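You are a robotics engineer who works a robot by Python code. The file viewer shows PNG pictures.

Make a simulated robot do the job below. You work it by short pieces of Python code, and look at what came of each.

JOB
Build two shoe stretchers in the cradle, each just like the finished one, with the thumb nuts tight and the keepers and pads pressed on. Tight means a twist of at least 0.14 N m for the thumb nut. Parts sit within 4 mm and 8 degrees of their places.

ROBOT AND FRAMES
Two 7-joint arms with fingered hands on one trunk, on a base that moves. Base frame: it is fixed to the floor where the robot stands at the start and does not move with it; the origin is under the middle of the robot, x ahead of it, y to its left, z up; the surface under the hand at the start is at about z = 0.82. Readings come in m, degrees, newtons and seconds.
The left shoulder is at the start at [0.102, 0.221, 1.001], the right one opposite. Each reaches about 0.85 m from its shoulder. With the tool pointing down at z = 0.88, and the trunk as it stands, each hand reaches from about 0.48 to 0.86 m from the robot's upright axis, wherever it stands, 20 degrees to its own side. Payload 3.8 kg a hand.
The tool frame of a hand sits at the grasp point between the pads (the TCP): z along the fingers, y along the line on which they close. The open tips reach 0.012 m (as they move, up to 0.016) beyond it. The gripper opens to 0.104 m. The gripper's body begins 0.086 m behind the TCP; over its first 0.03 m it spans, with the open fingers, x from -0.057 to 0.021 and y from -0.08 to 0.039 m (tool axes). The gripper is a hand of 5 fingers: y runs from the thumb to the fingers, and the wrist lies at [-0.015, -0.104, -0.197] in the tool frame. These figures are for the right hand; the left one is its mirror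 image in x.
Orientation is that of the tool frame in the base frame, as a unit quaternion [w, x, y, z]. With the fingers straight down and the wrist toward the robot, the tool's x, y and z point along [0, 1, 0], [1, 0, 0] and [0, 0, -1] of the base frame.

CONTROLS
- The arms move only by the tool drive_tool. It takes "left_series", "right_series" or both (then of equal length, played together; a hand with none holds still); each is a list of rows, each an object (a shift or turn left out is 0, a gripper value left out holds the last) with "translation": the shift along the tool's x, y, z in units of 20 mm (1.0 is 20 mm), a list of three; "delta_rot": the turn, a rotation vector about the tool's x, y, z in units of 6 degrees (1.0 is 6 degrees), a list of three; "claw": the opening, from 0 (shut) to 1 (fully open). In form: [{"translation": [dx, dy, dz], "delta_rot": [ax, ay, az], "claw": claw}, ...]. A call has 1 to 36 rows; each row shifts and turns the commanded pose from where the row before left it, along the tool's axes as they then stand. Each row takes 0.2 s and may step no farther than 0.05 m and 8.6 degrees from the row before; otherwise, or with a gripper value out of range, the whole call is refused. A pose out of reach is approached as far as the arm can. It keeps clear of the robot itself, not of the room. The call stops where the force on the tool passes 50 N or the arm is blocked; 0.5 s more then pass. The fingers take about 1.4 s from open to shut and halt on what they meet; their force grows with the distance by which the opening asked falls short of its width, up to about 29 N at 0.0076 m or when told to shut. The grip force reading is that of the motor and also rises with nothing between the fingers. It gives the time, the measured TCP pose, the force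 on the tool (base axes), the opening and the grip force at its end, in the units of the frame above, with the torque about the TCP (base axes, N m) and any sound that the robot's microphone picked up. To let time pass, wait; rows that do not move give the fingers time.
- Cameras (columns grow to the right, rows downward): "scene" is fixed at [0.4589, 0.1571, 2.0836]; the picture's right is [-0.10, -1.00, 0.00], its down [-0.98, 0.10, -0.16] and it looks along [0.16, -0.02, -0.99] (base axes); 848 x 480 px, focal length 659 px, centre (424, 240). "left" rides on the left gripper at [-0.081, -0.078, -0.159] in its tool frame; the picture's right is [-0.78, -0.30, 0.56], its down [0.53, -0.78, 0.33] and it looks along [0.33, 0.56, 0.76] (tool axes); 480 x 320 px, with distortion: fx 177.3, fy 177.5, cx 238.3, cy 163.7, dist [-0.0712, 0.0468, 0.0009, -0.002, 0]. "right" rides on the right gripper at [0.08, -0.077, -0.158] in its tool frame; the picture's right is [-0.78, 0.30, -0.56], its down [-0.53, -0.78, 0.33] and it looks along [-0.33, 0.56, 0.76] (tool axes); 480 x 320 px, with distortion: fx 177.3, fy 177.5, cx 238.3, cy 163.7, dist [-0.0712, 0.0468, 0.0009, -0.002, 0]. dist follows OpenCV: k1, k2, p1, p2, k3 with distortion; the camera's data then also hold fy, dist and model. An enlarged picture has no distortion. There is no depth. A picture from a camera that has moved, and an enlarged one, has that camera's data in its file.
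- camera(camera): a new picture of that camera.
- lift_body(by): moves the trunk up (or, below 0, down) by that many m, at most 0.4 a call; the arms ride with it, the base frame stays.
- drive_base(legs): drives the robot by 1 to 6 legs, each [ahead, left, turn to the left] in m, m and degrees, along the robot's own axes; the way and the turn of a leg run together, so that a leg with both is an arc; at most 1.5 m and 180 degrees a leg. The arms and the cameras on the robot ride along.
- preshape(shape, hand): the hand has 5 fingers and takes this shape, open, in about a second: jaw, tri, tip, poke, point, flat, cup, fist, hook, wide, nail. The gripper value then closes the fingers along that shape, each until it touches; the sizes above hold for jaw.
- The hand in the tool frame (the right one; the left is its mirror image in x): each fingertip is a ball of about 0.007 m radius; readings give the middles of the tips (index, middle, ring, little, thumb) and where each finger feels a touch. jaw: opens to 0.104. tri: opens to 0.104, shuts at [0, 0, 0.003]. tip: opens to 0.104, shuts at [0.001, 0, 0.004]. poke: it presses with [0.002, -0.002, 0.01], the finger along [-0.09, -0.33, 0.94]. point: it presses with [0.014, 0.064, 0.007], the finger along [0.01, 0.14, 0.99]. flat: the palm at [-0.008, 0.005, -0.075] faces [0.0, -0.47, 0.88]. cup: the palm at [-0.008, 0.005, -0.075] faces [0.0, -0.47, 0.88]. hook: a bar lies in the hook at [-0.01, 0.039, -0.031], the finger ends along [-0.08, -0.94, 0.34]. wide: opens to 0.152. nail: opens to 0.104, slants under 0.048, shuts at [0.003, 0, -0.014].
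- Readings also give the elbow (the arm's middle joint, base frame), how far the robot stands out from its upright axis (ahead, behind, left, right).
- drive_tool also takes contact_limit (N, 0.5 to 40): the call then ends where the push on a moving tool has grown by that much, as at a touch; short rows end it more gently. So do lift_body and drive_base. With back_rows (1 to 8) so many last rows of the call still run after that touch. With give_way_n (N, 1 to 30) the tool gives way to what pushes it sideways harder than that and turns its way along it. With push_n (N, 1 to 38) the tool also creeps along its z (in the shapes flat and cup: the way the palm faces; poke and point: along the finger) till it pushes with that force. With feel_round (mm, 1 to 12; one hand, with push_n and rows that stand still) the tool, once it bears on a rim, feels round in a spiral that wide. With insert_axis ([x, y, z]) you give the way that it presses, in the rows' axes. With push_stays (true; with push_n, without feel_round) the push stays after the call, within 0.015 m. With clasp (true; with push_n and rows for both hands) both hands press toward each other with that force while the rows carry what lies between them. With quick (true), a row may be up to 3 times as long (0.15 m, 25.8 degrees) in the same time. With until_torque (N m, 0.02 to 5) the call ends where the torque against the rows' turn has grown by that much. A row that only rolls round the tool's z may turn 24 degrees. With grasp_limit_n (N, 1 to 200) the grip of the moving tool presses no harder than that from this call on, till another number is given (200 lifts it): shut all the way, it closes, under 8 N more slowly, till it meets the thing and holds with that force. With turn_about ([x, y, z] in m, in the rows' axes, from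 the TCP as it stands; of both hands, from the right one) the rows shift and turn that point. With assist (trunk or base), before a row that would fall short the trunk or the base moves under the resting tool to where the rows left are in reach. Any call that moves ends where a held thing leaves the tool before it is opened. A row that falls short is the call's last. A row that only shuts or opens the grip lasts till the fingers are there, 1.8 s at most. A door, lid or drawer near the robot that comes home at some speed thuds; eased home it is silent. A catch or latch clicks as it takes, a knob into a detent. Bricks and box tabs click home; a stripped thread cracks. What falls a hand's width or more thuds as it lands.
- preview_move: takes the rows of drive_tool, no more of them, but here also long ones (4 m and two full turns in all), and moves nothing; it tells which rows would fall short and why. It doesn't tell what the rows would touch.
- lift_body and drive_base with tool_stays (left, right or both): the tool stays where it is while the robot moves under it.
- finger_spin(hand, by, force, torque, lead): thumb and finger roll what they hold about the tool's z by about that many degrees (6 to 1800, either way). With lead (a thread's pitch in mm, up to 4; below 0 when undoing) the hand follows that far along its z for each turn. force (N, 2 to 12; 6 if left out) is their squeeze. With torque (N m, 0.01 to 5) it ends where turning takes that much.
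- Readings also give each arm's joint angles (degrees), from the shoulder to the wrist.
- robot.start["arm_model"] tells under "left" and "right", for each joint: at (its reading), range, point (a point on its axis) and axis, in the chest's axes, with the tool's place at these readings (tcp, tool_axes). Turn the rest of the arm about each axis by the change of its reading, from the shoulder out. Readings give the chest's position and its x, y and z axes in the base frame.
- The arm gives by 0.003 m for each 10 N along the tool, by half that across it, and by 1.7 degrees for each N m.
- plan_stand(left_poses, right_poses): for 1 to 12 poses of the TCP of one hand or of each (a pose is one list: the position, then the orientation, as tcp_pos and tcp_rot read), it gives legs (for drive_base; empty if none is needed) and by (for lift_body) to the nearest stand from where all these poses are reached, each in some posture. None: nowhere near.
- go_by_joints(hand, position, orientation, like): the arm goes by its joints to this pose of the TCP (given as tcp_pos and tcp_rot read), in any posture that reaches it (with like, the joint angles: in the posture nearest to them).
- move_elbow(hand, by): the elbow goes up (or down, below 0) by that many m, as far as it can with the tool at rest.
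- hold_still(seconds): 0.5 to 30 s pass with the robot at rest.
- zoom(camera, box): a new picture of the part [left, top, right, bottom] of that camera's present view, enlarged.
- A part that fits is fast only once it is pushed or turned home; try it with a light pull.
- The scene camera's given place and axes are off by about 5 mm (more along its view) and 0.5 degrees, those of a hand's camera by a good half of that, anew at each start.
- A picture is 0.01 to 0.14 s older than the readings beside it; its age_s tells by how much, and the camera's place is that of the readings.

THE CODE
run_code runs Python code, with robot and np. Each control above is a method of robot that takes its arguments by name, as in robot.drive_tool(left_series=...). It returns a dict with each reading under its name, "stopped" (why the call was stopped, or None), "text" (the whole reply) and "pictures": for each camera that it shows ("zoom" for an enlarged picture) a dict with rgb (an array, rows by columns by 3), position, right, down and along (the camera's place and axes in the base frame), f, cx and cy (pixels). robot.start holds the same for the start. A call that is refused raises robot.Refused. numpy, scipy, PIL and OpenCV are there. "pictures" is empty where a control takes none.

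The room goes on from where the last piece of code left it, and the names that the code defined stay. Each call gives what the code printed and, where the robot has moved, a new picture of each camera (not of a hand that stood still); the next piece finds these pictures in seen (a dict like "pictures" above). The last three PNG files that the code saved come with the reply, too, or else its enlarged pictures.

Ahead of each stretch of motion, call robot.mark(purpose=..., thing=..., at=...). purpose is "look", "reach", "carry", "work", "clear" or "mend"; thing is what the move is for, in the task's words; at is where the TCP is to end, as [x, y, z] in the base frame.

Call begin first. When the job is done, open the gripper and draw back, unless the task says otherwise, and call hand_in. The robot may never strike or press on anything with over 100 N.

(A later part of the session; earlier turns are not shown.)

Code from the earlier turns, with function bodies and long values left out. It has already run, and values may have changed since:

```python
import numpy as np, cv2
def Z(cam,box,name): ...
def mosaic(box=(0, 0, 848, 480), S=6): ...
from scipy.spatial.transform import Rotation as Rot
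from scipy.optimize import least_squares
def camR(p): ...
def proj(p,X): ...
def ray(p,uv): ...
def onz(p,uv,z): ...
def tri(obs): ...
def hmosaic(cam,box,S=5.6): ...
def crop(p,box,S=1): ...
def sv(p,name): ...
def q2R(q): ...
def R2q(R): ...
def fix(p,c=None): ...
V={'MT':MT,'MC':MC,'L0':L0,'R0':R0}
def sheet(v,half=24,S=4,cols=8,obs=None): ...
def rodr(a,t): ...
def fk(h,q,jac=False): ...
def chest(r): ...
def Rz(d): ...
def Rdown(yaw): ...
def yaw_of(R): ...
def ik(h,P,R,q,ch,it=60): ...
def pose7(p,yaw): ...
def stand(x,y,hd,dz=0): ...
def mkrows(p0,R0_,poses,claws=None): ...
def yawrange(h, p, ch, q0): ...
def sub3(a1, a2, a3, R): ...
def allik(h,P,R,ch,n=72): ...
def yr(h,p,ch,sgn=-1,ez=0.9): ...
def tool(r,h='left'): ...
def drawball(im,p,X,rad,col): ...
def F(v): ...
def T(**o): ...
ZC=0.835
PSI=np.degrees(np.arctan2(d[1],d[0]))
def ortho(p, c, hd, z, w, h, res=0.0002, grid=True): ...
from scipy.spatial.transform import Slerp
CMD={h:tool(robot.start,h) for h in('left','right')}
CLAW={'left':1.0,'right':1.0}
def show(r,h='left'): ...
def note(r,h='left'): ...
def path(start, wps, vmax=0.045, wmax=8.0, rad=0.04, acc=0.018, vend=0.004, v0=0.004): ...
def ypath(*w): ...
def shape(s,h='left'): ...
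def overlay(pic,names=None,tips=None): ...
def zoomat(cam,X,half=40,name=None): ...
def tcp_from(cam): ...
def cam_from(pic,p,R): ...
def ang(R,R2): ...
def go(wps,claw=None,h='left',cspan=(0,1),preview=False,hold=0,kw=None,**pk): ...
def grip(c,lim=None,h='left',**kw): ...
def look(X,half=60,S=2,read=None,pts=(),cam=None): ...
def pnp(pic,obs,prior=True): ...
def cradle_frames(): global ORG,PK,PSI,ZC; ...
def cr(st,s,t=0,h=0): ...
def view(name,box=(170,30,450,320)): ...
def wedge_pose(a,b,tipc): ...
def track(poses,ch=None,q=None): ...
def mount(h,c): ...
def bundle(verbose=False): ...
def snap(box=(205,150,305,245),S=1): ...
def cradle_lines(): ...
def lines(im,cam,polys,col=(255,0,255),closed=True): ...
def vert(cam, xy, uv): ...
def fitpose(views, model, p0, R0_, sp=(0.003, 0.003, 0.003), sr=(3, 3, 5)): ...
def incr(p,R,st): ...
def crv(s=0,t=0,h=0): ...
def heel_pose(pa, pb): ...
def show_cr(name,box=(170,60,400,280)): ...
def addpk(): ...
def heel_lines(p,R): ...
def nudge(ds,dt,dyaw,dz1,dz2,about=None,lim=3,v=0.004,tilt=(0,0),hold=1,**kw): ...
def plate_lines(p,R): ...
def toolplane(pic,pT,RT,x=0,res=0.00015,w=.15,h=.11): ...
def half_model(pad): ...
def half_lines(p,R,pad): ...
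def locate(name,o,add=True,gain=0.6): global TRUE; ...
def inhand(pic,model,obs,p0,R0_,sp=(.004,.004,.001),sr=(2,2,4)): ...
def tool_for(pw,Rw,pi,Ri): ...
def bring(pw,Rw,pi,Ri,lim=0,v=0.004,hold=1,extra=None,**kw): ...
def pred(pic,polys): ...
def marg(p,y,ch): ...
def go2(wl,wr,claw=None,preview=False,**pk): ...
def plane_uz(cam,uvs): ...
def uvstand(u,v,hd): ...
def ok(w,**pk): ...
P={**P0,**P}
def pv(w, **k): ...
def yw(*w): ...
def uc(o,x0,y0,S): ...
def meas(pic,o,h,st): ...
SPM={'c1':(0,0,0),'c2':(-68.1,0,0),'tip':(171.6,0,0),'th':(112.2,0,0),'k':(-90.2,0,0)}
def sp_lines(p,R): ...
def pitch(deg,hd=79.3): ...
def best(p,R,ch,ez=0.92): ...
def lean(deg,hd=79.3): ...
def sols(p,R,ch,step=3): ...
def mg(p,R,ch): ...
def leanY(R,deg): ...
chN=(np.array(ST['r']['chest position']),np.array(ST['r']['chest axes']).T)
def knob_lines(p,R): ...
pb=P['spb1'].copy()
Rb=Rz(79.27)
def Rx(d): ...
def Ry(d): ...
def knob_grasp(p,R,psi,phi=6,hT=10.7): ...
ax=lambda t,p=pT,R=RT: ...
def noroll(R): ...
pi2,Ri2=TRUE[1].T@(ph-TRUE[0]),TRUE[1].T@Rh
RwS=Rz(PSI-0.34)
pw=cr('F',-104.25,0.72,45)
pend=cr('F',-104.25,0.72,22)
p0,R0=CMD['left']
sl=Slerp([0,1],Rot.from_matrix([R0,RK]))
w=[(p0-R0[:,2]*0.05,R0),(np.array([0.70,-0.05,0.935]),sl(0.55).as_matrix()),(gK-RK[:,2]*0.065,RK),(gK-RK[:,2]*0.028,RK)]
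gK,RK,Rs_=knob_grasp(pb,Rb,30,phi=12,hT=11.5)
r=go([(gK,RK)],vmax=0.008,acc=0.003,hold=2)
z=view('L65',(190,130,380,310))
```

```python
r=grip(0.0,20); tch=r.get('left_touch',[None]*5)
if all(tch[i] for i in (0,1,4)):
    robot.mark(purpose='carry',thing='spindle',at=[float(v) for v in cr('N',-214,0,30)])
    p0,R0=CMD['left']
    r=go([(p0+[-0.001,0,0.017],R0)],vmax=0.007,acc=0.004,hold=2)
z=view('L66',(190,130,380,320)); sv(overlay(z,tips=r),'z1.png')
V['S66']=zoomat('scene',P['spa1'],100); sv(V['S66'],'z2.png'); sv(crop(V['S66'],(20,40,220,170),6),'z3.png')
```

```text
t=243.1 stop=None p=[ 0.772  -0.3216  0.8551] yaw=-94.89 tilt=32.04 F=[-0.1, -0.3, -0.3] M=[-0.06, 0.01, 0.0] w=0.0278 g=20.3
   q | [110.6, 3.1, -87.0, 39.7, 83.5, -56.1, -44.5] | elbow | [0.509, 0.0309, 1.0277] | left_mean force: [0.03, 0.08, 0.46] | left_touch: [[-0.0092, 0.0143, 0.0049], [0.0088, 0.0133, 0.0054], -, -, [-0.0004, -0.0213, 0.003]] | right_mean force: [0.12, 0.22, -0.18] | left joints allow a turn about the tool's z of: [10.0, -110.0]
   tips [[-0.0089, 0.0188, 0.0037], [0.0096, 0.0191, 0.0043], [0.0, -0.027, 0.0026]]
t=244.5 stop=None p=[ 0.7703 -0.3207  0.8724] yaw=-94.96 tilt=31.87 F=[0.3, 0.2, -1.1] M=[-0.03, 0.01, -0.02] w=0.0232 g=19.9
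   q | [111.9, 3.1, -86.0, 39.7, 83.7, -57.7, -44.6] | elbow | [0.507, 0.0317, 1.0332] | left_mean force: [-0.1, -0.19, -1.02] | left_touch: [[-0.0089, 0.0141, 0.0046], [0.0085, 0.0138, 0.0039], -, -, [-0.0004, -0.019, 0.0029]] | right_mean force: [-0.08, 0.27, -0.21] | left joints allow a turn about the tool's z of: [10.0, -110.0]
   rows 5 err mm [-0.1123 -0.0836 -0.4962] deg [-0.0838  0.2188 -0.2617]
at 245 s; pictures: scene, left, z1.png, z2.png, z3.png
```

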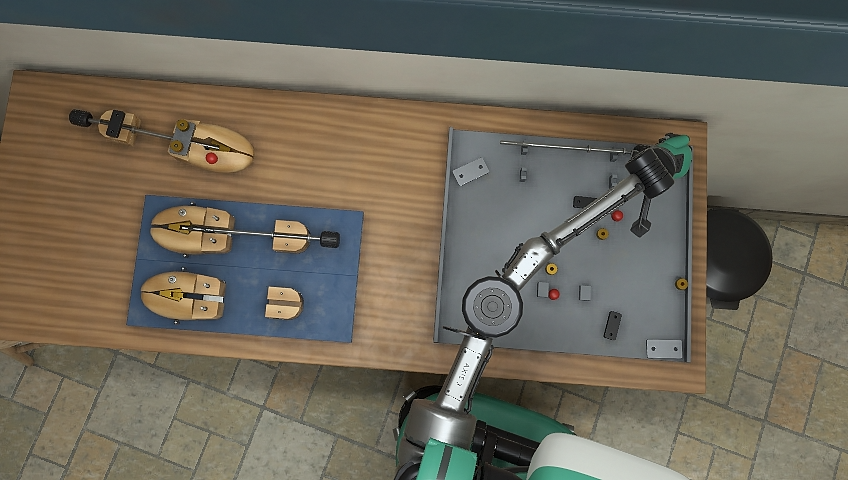

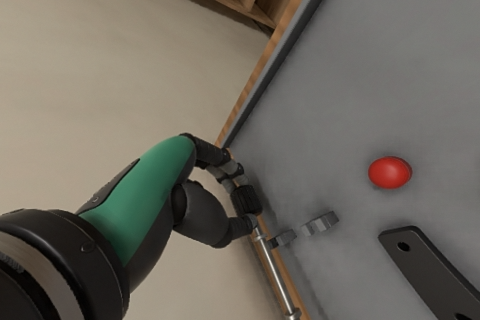

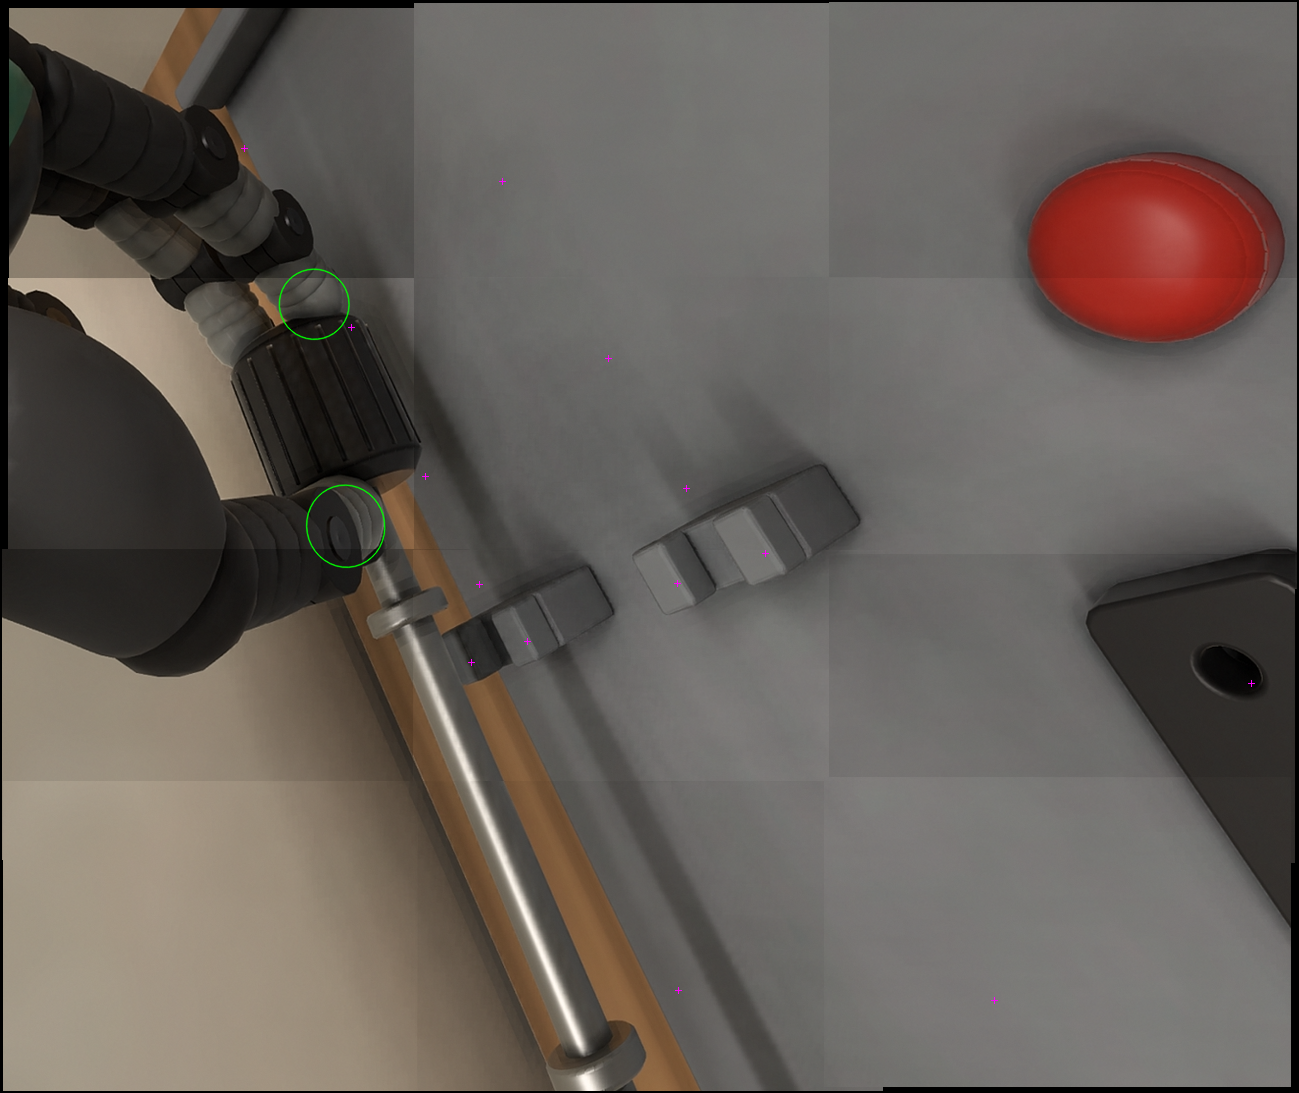

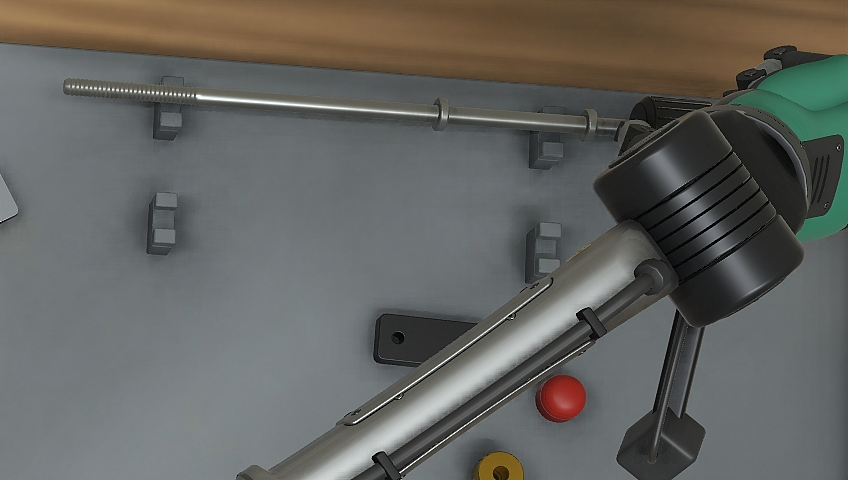

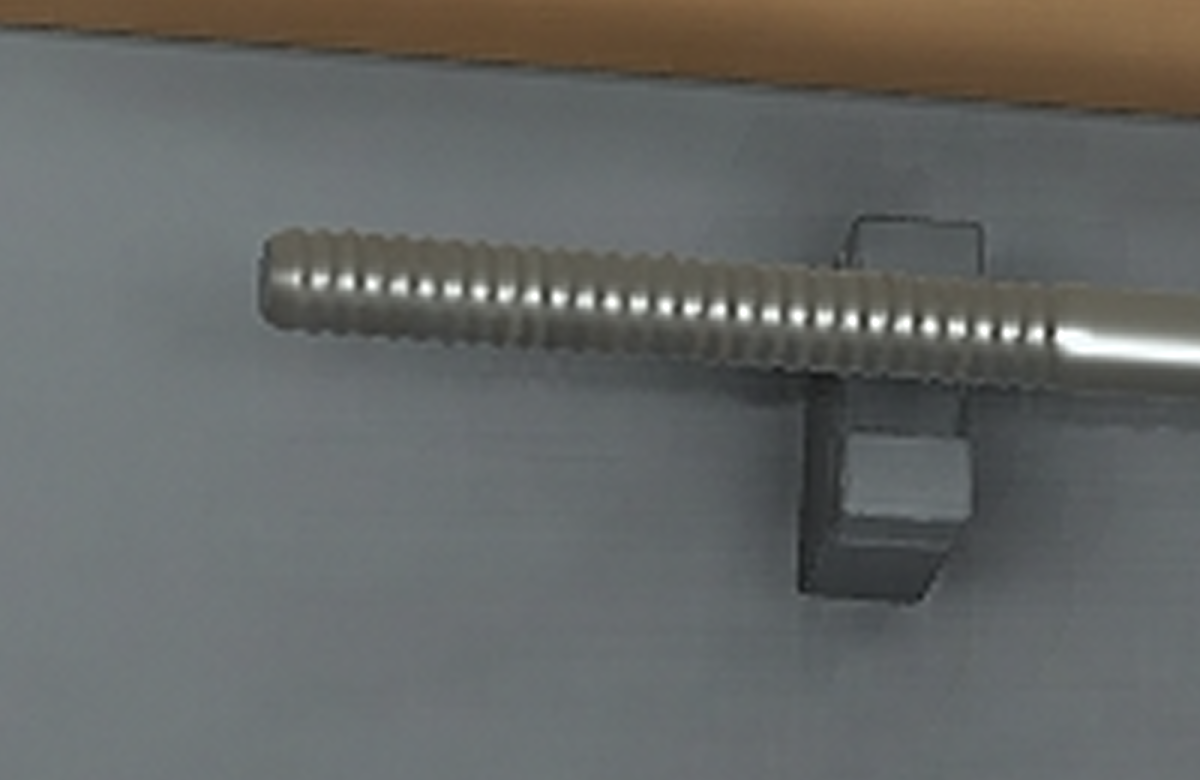

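```python
c=locate('L66',{'k1b':(1229,671),'spfa1':(665,577),'spfa2':(749,546),'spfb2':(515,636)},gain=0.6)
oS={**uc({'tip':(266,279),'th':(1058,335)},20,40,6),'c1':(441,114),'c2':(591,124.5)}
ph,Rh=fitpose([(c,{'c1':(597,1063),'c2':(407,613),'kc':(326,413)}),(fix(V['S66']),oS)],SPM,pb+[0,0,0.017],Rb,sp=(.005,.005,.005),sr=(5,5,5))
Rh=noroll(Rh); print(ph,np.degrees(Rot.from_matrix(Rh).as_euler('ZYX')))
pi,Ri=TRUE[1].T@(ph-TRUE[0]),TRUE[1].T@Rh@Rx(-30); print('in tool',pi*1000,Ri[:,0],' first',pi2*1000,Ri2[:,0])
hvS=cr('N',-104.8,0.5,56); RwS=Rz(PSI-0.1)
tp,tR=tool_for(hvS,RwS,pi,Ri); print(tp)
p0,R0=CMD['left']; sl=Slerp([0,1],Rot.from_matrix([R0,tR]))
w=[(p0+[-0.02,0.01,0.045],R0),(np.array([0.63,-0.1,0.94]),sl(0.5).as_matrix()),(tp+crv(-110,0,28),tR),(tp+crv(-15,0,17),tR),(tp,tR)]
pp=path(CMD['left'],w,vmax=0.035,acc=0.008)
tips=[incr(p_+R_@(pi+Ri@[.1716,0,0]),np.eye(3),'N')[0].round(0).tolist() for p_,R_ in pp]; print(tips)
if ok(w+[(tp-[0,0,0.036],tR)],vmax=0.035,acc=0.008) and min(t[2] for t in tips[3:-4])>70:
    r=go(w,vmax=0.035,acc=0.008,hold=2)
    z=view('L67',(190,130,380,320)); sv(pred(z,sp_lines(hvS,RwS)),'z1.png')
    V['S67t']=zoomat('scene',cr('N',30,0,50),70); sv(crop(V['S67t'],(220,120,620,340),4),'z2.png')
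```

```text
pnp res [-0.1, 0.7, -1.7, -1.0, 0.8, 0.1, 0.8, -0.2] d [ 1.7211  0.918  -0.59  ] [0.0505 0.0867 0.056 ]
  vision tcp [ 0.7703 -0.3206  0.8719] yaw -94.94 minus cmd [-0.0855  0.0591 -1.0074] [-0.0092  0.0225 -0.2715] minus reading [ 0.0268  0.1427 -0.5113]
fit res [-1.5, -0.2, 0.9, -0.8, -0.8, 0.9, 0.1, -0.2, -0.9, 0.4, -0.5, 0.9, -3.1, 1.6]
  shift [-1.587   0.4977  3.7243] turn [ 3.7846 -0.6467  1.3033] sd [0.27 0.1  0.26] [0.92 4.97 0.25]
[ 0.795  -0.212   0.8687] [80.573  -3.8393  0.    ]
in tool [   1.4262 -107.947    27.5545] [ 0.0098 -0.9905  0.137 ]  first [   0.9179 -106.9771   27.8425] [ 0.0004 -0.9876  0.1567]
[0.5512 0.3141 0.908 ]
[[-515.0, -328.0, 48.0], [-513.0, -322.0, 62.0], [-508.0, -311.0, 79.0], [-490.0, -294.0, 87.0], [-464.0, -272.0, 89.0], [-438.0, -250.0, 91.0], [-412.0, -228.0, 93.0], [-386.0, -207.0, 94.0], [-361.0, -185.0, 96.0], [-334.0, -163.0, 97.0], [-306.0, -145.0, 97.0], [-276.0, -128.0, 96.0], [-246.0, -112.0, 94.0], [-216.0, -95.0, 93.0], [-186.0, -79.0, 91.0], [-156.0, -62.0, 90.0], [-126.0, -46.0, 88.0], [-96.0, -29.0, 87.0], [-66.0, -13.0, 85.0], [-35.0, -3.0, 82.0], [-2.0, 0.0, 79.0], [29.0, 0.0, 76.0], [51.0, 0.0, 71.0], [62.0, 0.0, 62.0], [67.0, 0.0, 56.0]]
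26 rows: every row is in reach
t=249.2 stop=stopped in row 22 (left hand): the held thing left the tool; the commanded pose is now the measured one p=[0.5347 0.2096 0.9332] yaw=-100.22 tilt=7.96 F=[0.1, 0.2, -0.6] M=[-0.03, 0.03, -0.02] w=0.001 g=0.0
   q | [121.5, 107.6, -75.7, 120.8, 126.1, -98.3, -52.8] | elbow | [0.3154, 0.4486, 0.9984] | left joints allow a turn about the tool's z of: [40.0, -60.0] | stopped in row 22 (left hand): the held thing left the tool; the commanded pose is now the measured one
   rows 27 err mm [ -16.4626 -104.52     25.1687] deg [ 0.0478 -0.2071 -0.0569]
at 249 s; pictures: scene, left, z1.png, z2.png
```

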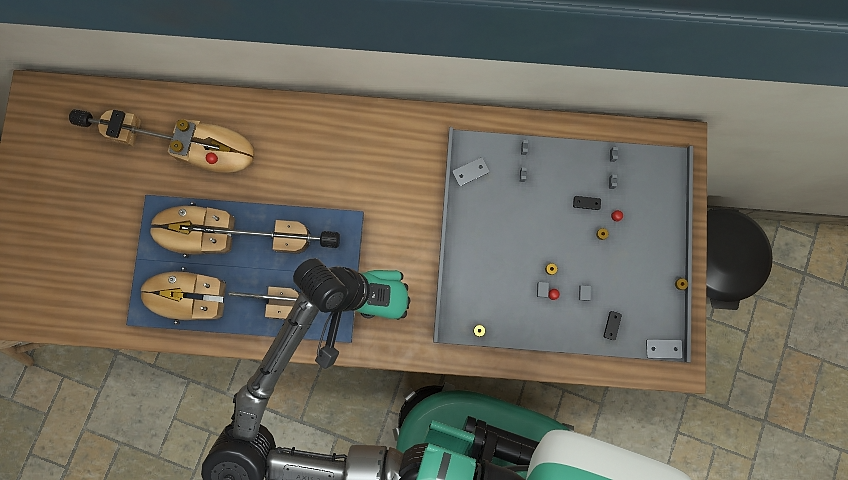

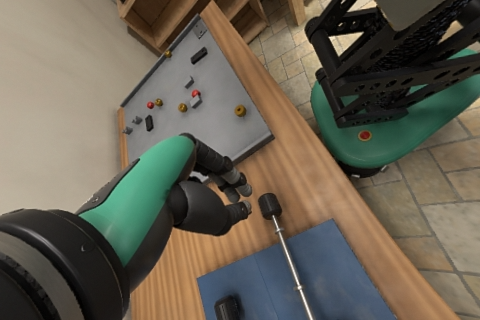

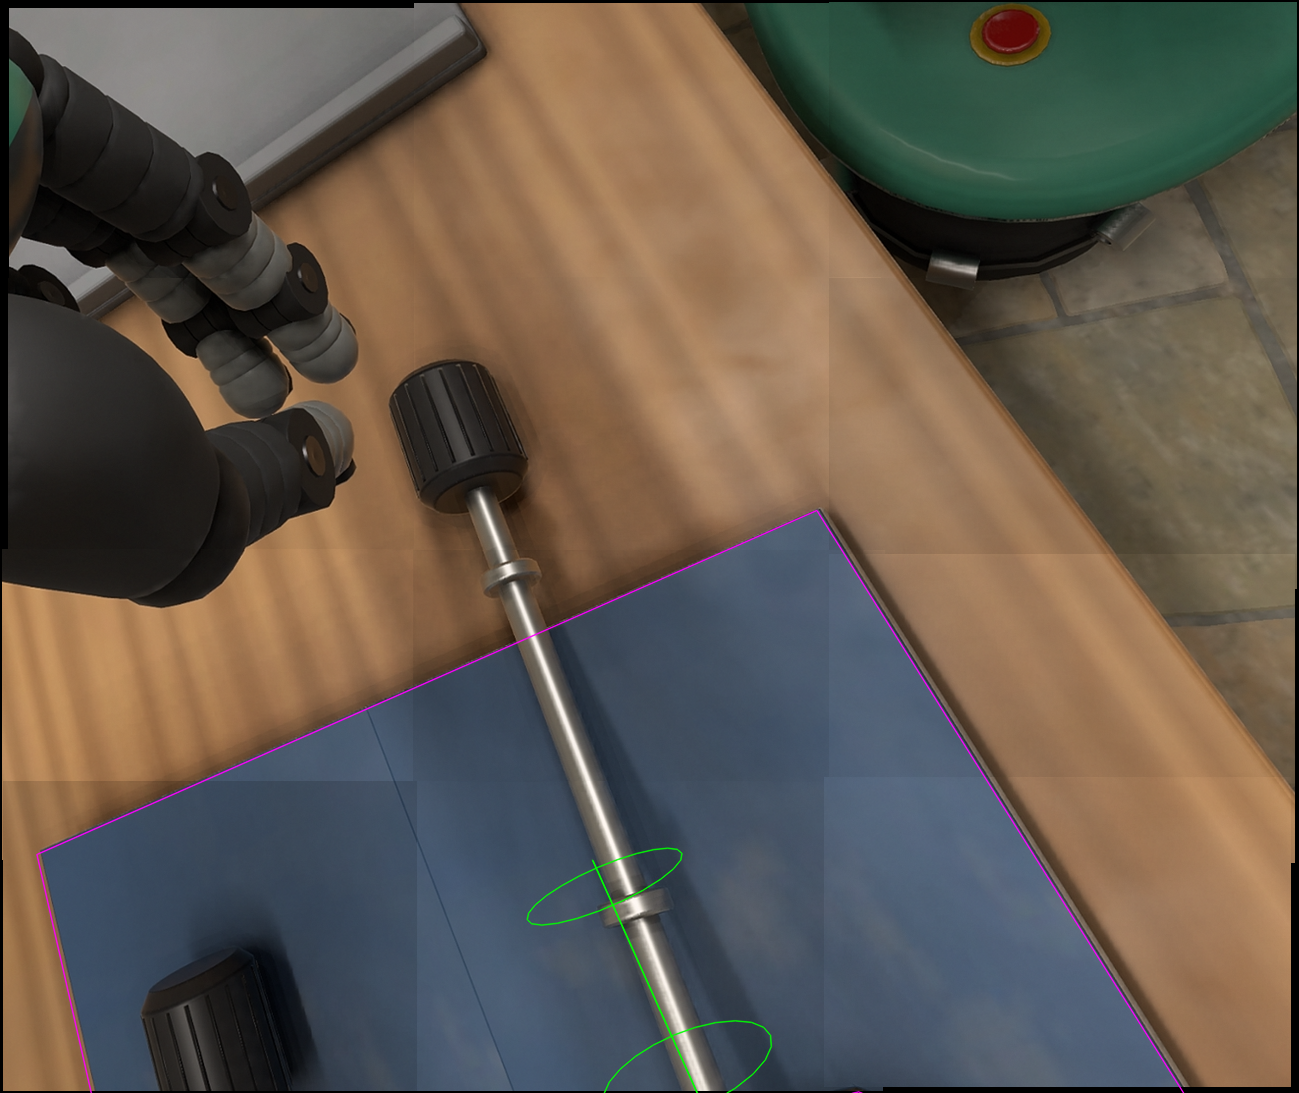

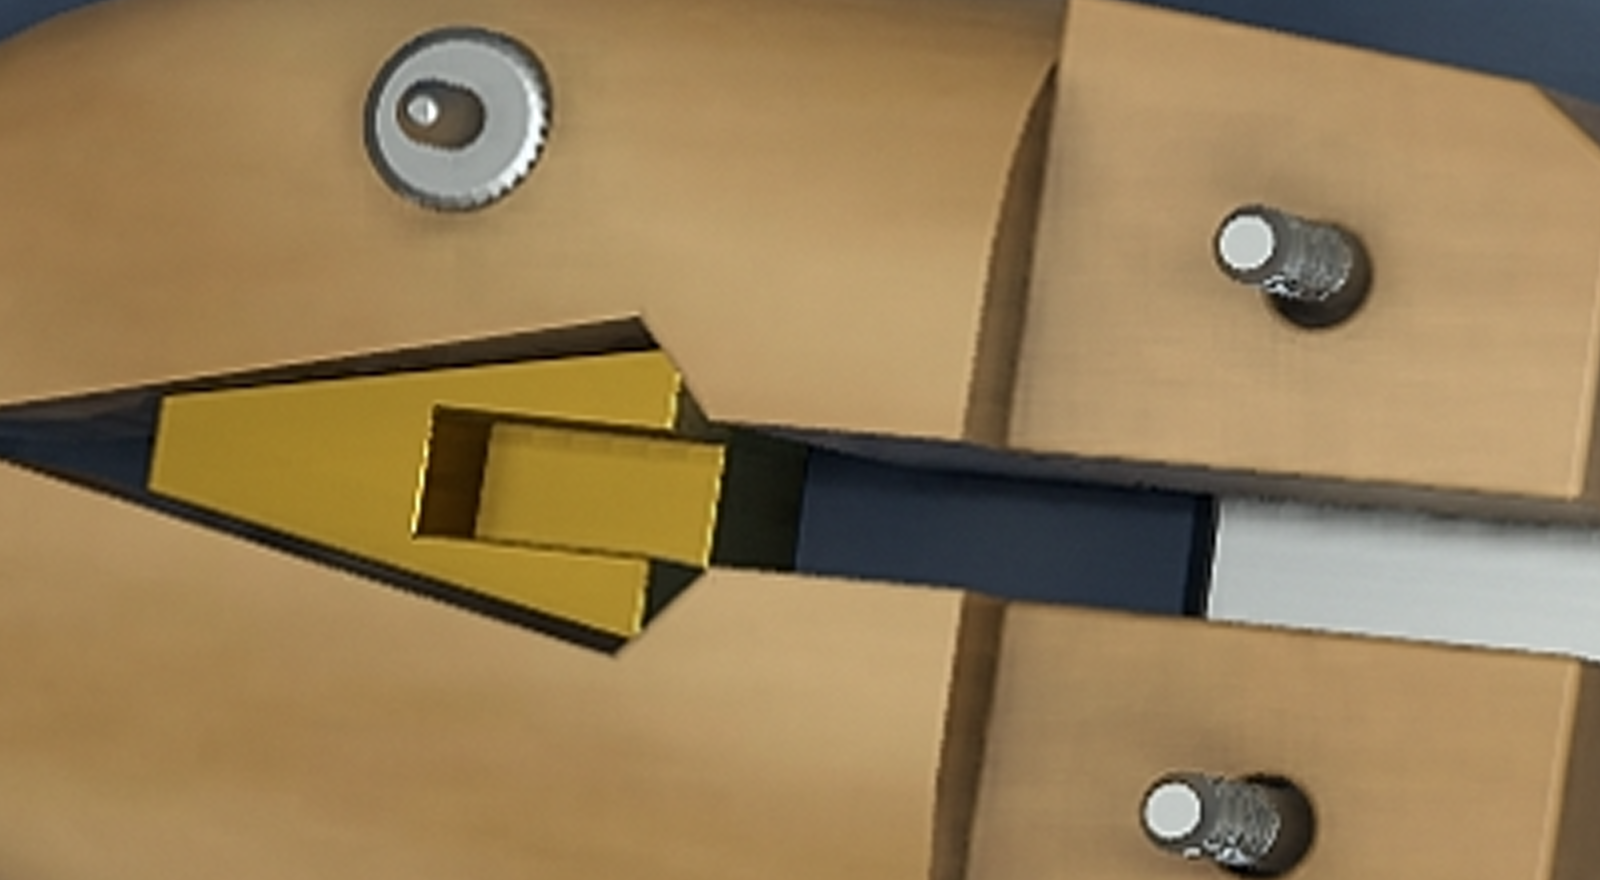

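```python
print([l for l in r['text'].split('\n') if 'sound' in l.lower() or 'thud' in l.lower()])
z=view('L67b',(230,170,380,320)); sv(z,'z1.png')
V['S67h']=zoomat('scene',cr('N',-100,0,30),70); sv(V['S67h'],'z2.png')
V['S67w']=zoomat('scene',cr('N',-130,-40,30),150); sv(V['S67w'],'z3.png')
```

```text
[]
at 249 s; pictures: z1.png, z2.png, z3.png
```

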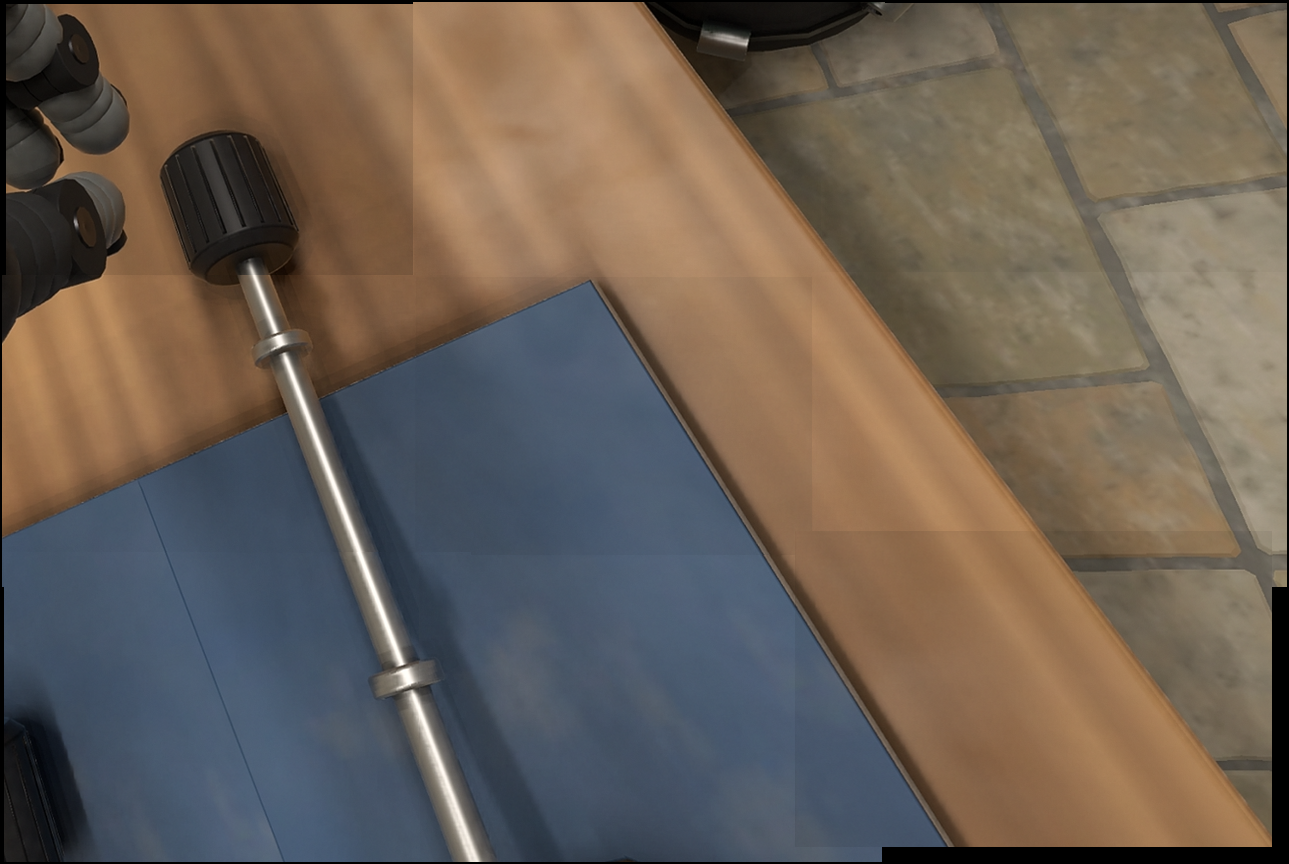

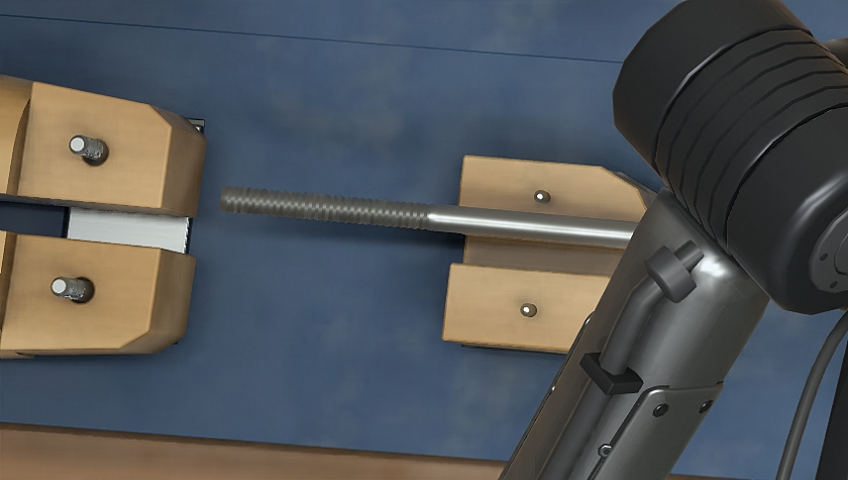

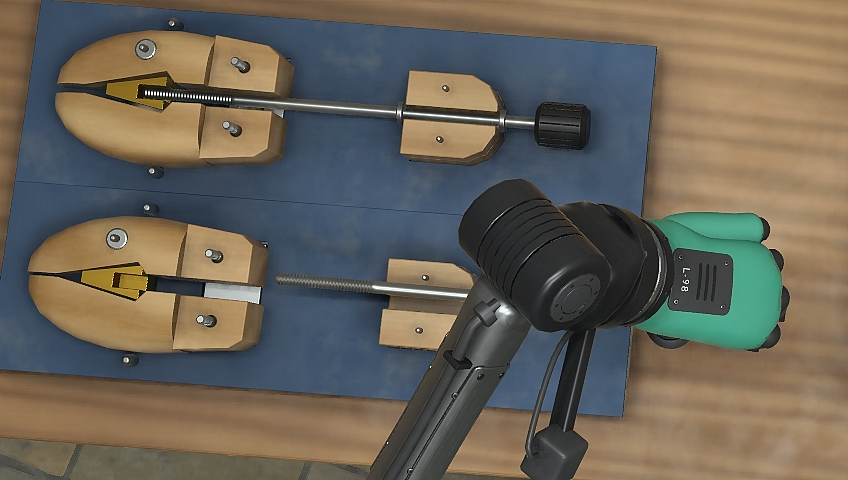

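```python
P['seamR']=onz(F('MC'),np.array([1805.,1076]),ZC)
c=locate('L67',{'cNR':(821,509),'cFR':(40,852),'seamR':(366,707)},add=False,gain=0.8)
p_0=cr('N',-215,-8,20)
ph,Rh=fitpose([(c,{'c1':(635,908),'c2':(512,578),'kc':(458,435)}),(fix(V['S67h']),{'tip':(222.5,199),'th':(428,217)})],SPM,p_0,Rz(PSI)@Ry(-12),sp=(.02,.02,.02),sr=(20,20,10)); Rh=noroll(Rh)
for s in (-121.5,-107.6,-68.1,0,45,171.6): print(s,incr(ph+Rh@[s/1000,0,0],Rh,'N')[0])
print(np.degrees(Rot.from_matrix(Rz(-PSI)@Rh).as_euler('ZYX')),'knob low',(ph+Rh@[-.1215,0,-.015])[2])
pF_,RF_=ph,Rh
sv(lines(V['L67']['rgb'].copy(),c,sp_lines(ph,Rh),(0,255,0))[250:,150:850],'z1.png')
a=crop(V['L61'],(130,200,480,660),2.2)['rgb']; b=crop(V['L66'],(130,200,480,660),2.2)['rgb']; sv(np.hstack([a,np.clip(b*1.35,0,255).astype(np.uint8)]),'z2.png')
print('knob in tool 1',(pi2+Ri2@[-.0906,0,0])*1000,(pi2+Ri2@[-.1246,0,0])*1000,' 2',(pi+Ri@[-.0906,0,0])*1000,(pi+Ri@[-.1246,0,0])*1000)
meas(V['S67h'],{'pinr':(540.5,196.5),'pinl':(527,309.5)},38.8,'N'); print(incr(P['pinNr'],np.eye(3),'N')[0],incr(P['pinNl'],np.eye(3),'N')[0])
```

```text
pnp res [-0.8, -0.4, -0.3, -0.5, 1.5, 1.1] d [-0.0141 -0.0155  3.0779] [ 0.0142 -0.013  -0.0348]
  vision tcp [0.5354 0.2096 0.932 ] yaw -100.10 minus cmd [ 0.6567 -0.0185 -1.2263] [-0.0607 -0.3368  0.0383] minus reading [ 0.6567 -0.0185 -1.2263]
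fit res [0.7, 0.7, -0.6, -0.6, 0.2, 0.4, -0.2, 0.0, 2.2, -0.2]
  shift [-0.3328  0.7702  5.4422] turn [ 3.6181 -0.9362  0.2696] sd [0.25 0.21 0.96] [ 3.31 17.65  4.43]
-121.5 [-331.25   -8.21   -7.49]
-107.6 [-317.87   -8.14   -3.73]
-68.1 [-279.85   -7.91    6.98]
0 [-214.3    -7.53   25.44]
45 [-170.99   -7.28   37.64]
171.6 [-49.13  -6.57  71.96]
[  0.3344 -15.7281  -0.    ] knob low 0.8175986828745889
knob in tool 1 [  0.8782 -17.4961  13.6471] [ 0.8633 16.0839  8.3199]  2 [  0.5358 -18.2062  15.139 ] [ 0.2017 15.4714 10.4798]
pinr [-134.55  -16.43   38.8 ]; pinl [-134.22   17.52   38.8 ]; 
[-134.38  -16.6    38.73] [-134.08   17.42   38.79]
at 249 s; pictures: z1.png, z2.png
```

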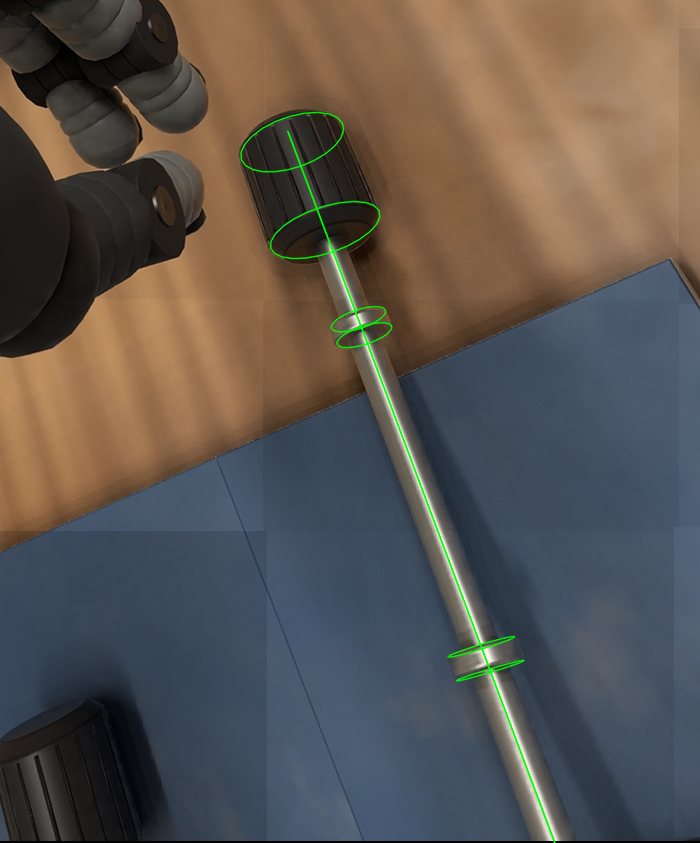

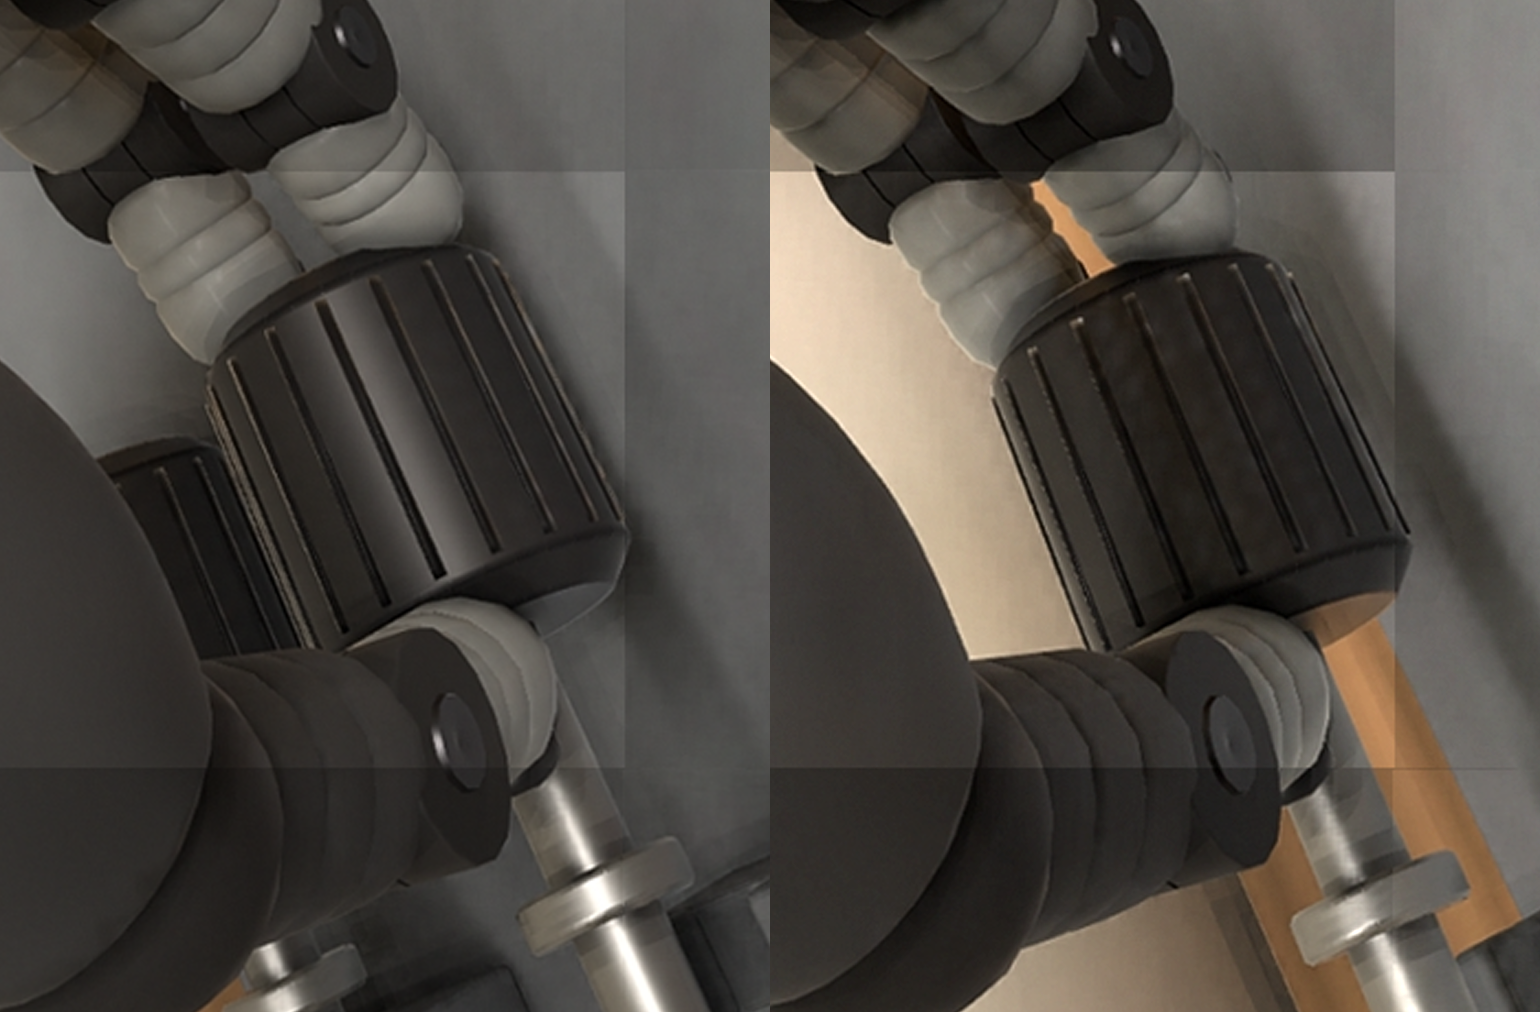

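```python
def fit_fallen(views,p0,R0_):
    model={k:np.array(v,float)/1000 for k,v in SPM.items()}
    def pose(x): return p0+x[:3],Rz(x[3])@R0_@Ry(x[4])
    def res(x):
        p,R=pose(x); a=(p-ORG['N'])@Rz(PSI); d=R[:,0]@Rz(PSI); hr=(a+d*(-.1700-a[0])/d[0])[2]
        return np.concatenate([proj(c,p+R@model[k])-uv for c,o in views for k,uv in o.items()]+[[((p+R@[-.1215,0,-.015])[2]-0.821)/.0004,(hr-.0359)/.0005]])
    s=least_squares(res,np.zeros(5),loss='soft_l1',f_scale=1.5,x_scale=[.001]*3+[.3]*2); print('res',res(s.x).round(1)); p,R=pose(s.x)
    for q in (-107.6,0,171.6): print(q,incr(p+R@[q/1000,0,0],R,'N')[0])
    print(np.degrees(Rot.from_matrix(Rz(-PSI)@R).as_euler('ZYX'))); return p,R
vS=(fix(V['S67h']),{'tip':(222.5,199),'th':(428,217)})
pF_,RF_=fit_fallen([(c,{'c1':(635,908),'c2':(512,578),'kc':(458,435)}),vS],pF_,RF_)
gK,RK,Rs_=knob_grasp(pF_,RF_,0,phi=12,hT=10.8); print(gK,'nail z',(gK+RK@[0,.0325,.012])[2])
CLAW['left']=0.05
w=[(gK-RK[:,2]*0.05,RK),(gK-RK[:,2]*0.024,RK)]
if ok(w+[(gK,RK)],vmax=0.02,acc=0.008,wmax=5):
    robot.mark(purpose='mend',thing='spindle',at=[float(v) for v in gK])
    r=go(w,claw=0.43,cspan=(0,0.6),vmax=0.02,acc=0.008,wmax=5,hold=2)
    z=view('L68',(190,130,380,320)); sv(lines(pred(z,sp_lines(pF_,RF_)),fix(z),[],(0,255,0)),'z1.png')
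    V['S68h']=zoomat('scene',cr('N',-150,0,30),110); sv(pred(V['S68h'],sp_lines(pF_,RF_)),'z2.png')
```

```text
res [ 3.3  1.9 -0.7 -0.9 -1.6 -1.5 -0.7 -0.3  0.9 -0.2 -2.7  0.1]
-107.6 [-318.15   -7.64   -1.66]
0 [-213.86   -7.37   24.83]
171.6 [-47.55  -6.93  67.08]
[  0.152  -14.2546   0.    ]
[0.5397 0.2064 0.8453] nail z 0.8201187354310099
8 rows: every row is in reach
t=251.2 stop=None p=[0.5369 0.1972 0.8693] yaw=-100.38 tilt=26.23 F=[-0.1, -0.9, -0.1] M=[-0.01, 0.01, 0.0] w=0.0428 g=0.0
   q | [113.1, 101.6, -77.7, 130.5, 108.0, -95.7, -44.2] | elbow | [0.3461, 0.4421, 1.0097] | left_mean force: [0.54, 0.1, -0.24] | right_mean force: [-0.13, -0.35, -0.36] | left joints allow a turn about the tool's z of: [40.0, -30.0]
   rows 9 err mm [-0.9066  1.2477  2.5184] deg [-0.0183  0.0602  0.1469]
at 251 s; pictures: scene, left, z1.png, z2.png
```

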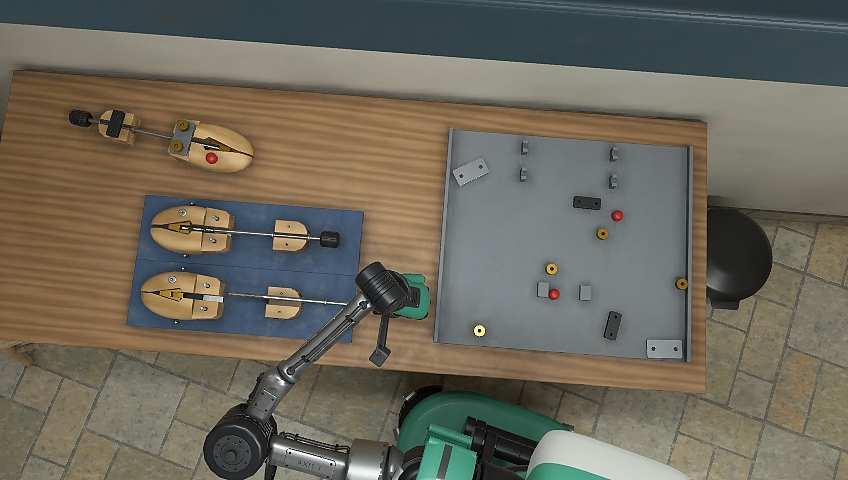

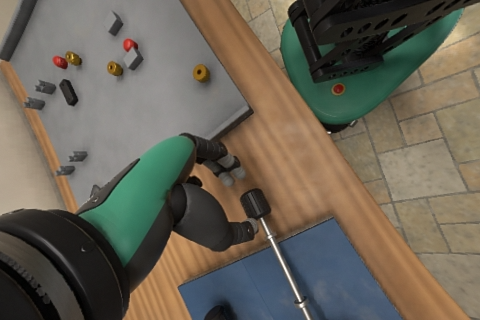

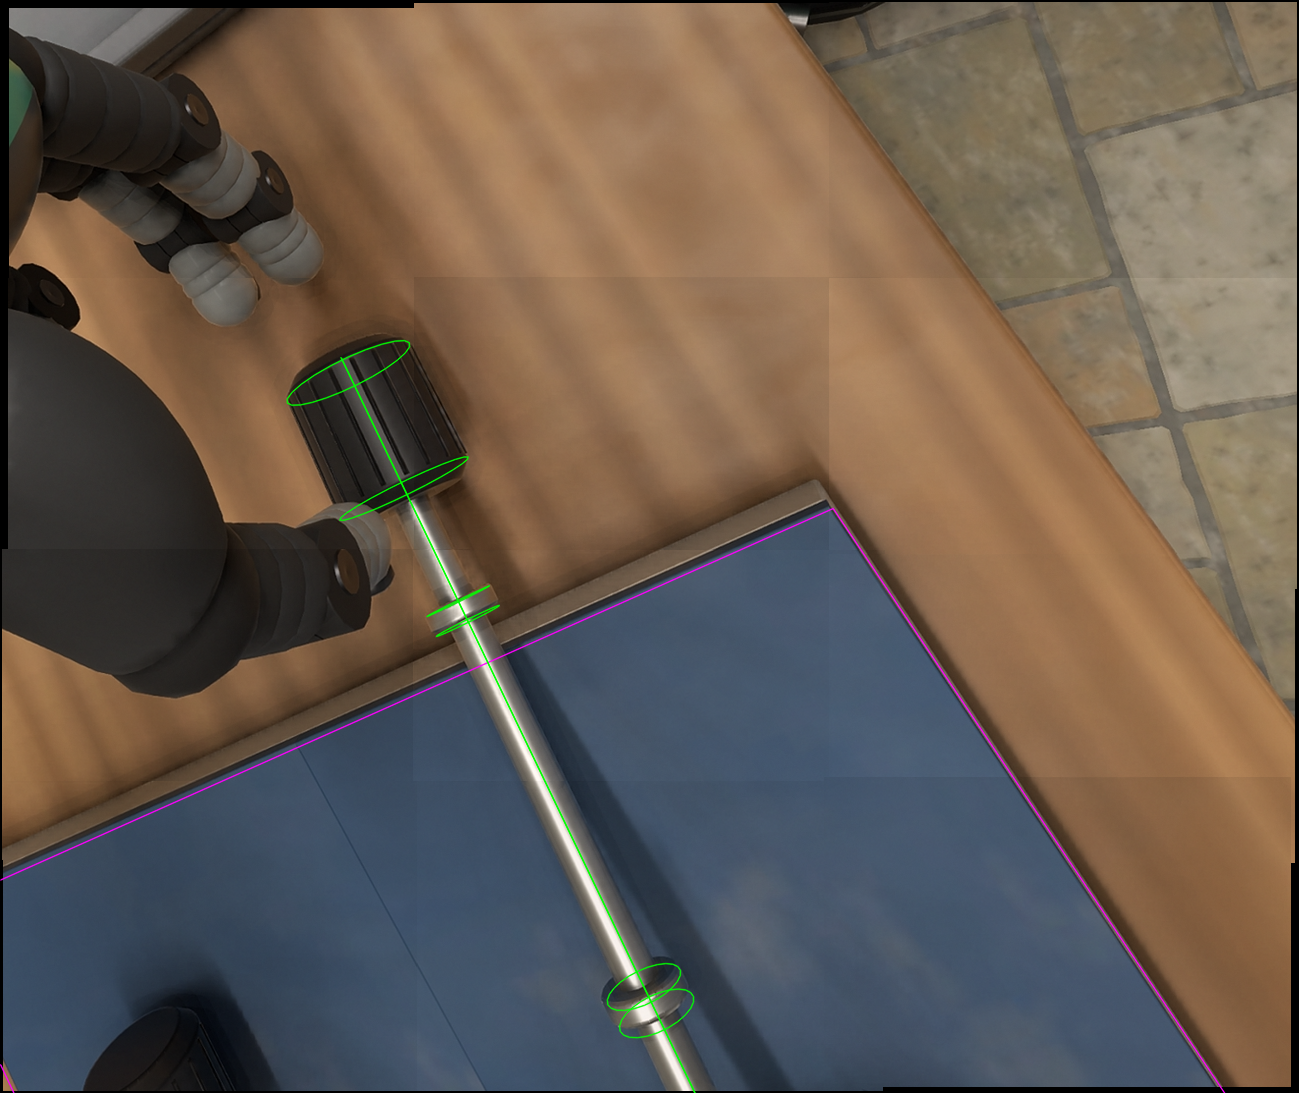

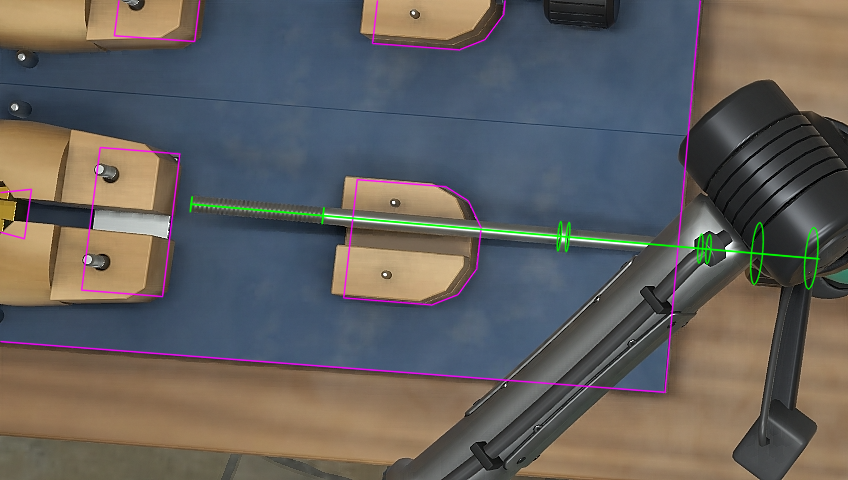

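```python
P['cNRb']=P['cNR']
c=locate('L68',{'cNR':(832,506),'seamR':(298,746)},add=False,gain=0.6)
pF_,RF_=fit_fallen([(V['L67']['fit'],{'c1':(635,908),'c2':(512,578),'kc':(458,435)}),(c,{'c1':(647,995),'c2':(462,609),'kc':(376,427)}),vS,(fix(V['S68h']),{'c1':(564,236.5)})],pF_,RF_)
gK,RK,Rs_=knob_grasp(pF_,RF_,0,phi=11.5,hT=10.3)
r=go([(gK,RK)],kw=dict(contact_limit=2.5),vmax=0.004,acc=0.003,hold=1,vend=0.0015)
z=view('L69',(190,130,380,320)); a=crop(V['L60'],(130,200,480,660),2.2)['rgb']; b=crop(z,(130,200,480,660),2.2)['rgb']; sv(np.hstack([a,b]),'z1.png')
```

```text
pnp res [-0.3, 0.4, 0.4, -0.3] d [0.1669 1.2333 1.9098] [0.0074 0.0158 0.0222]
  vision tcp [0.5379 0.1962 0.8669] yaw -100.55 minus cmd [0.0879 0.1987 0.1008] [ 0.0945 -0.1319 -0.1042] minus reading [ 0.9945 -1.049  -2.4176]
res [ 2.   1.1 -1.2 -0.8 -1.7 -0.9  2.1  0.2  0.4 -0.8 -0.7  0.8 -0.1 -0.6  1.6 -0.7 -0.  -0.4 -4.6  0.4]
-107.6 [-318.16   -7.99   -2.37]
0 [-214.01   -7.6    24.66]
171.6 [-47.91  -6.99  67.78]
[  0.2119 -14.5517  -0.    ]
t=253.3 stop=None p=[0.5372 0.206  0.8461] yaw=-100.33 tilt=25.77 F=[-0.3, 0.9, 0.9] M=[-0.01, 0.04, 0.01] w=0.0428 g=0.1
   q | [116.4, 104.4, -85.7, 131.0, 104.9, -92.9, -47.3] | elbow | [0.333, 0.4434, 1.0063] | left joints allow a turn about the tool's z of: [50.0, -30.0]
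   rows 8 err mm [-2.8861 -0.3358  1.8569] deg [-0.2994 -0.0446  0.0619]
at 253 s; pictures: scene, left, z1.png
```

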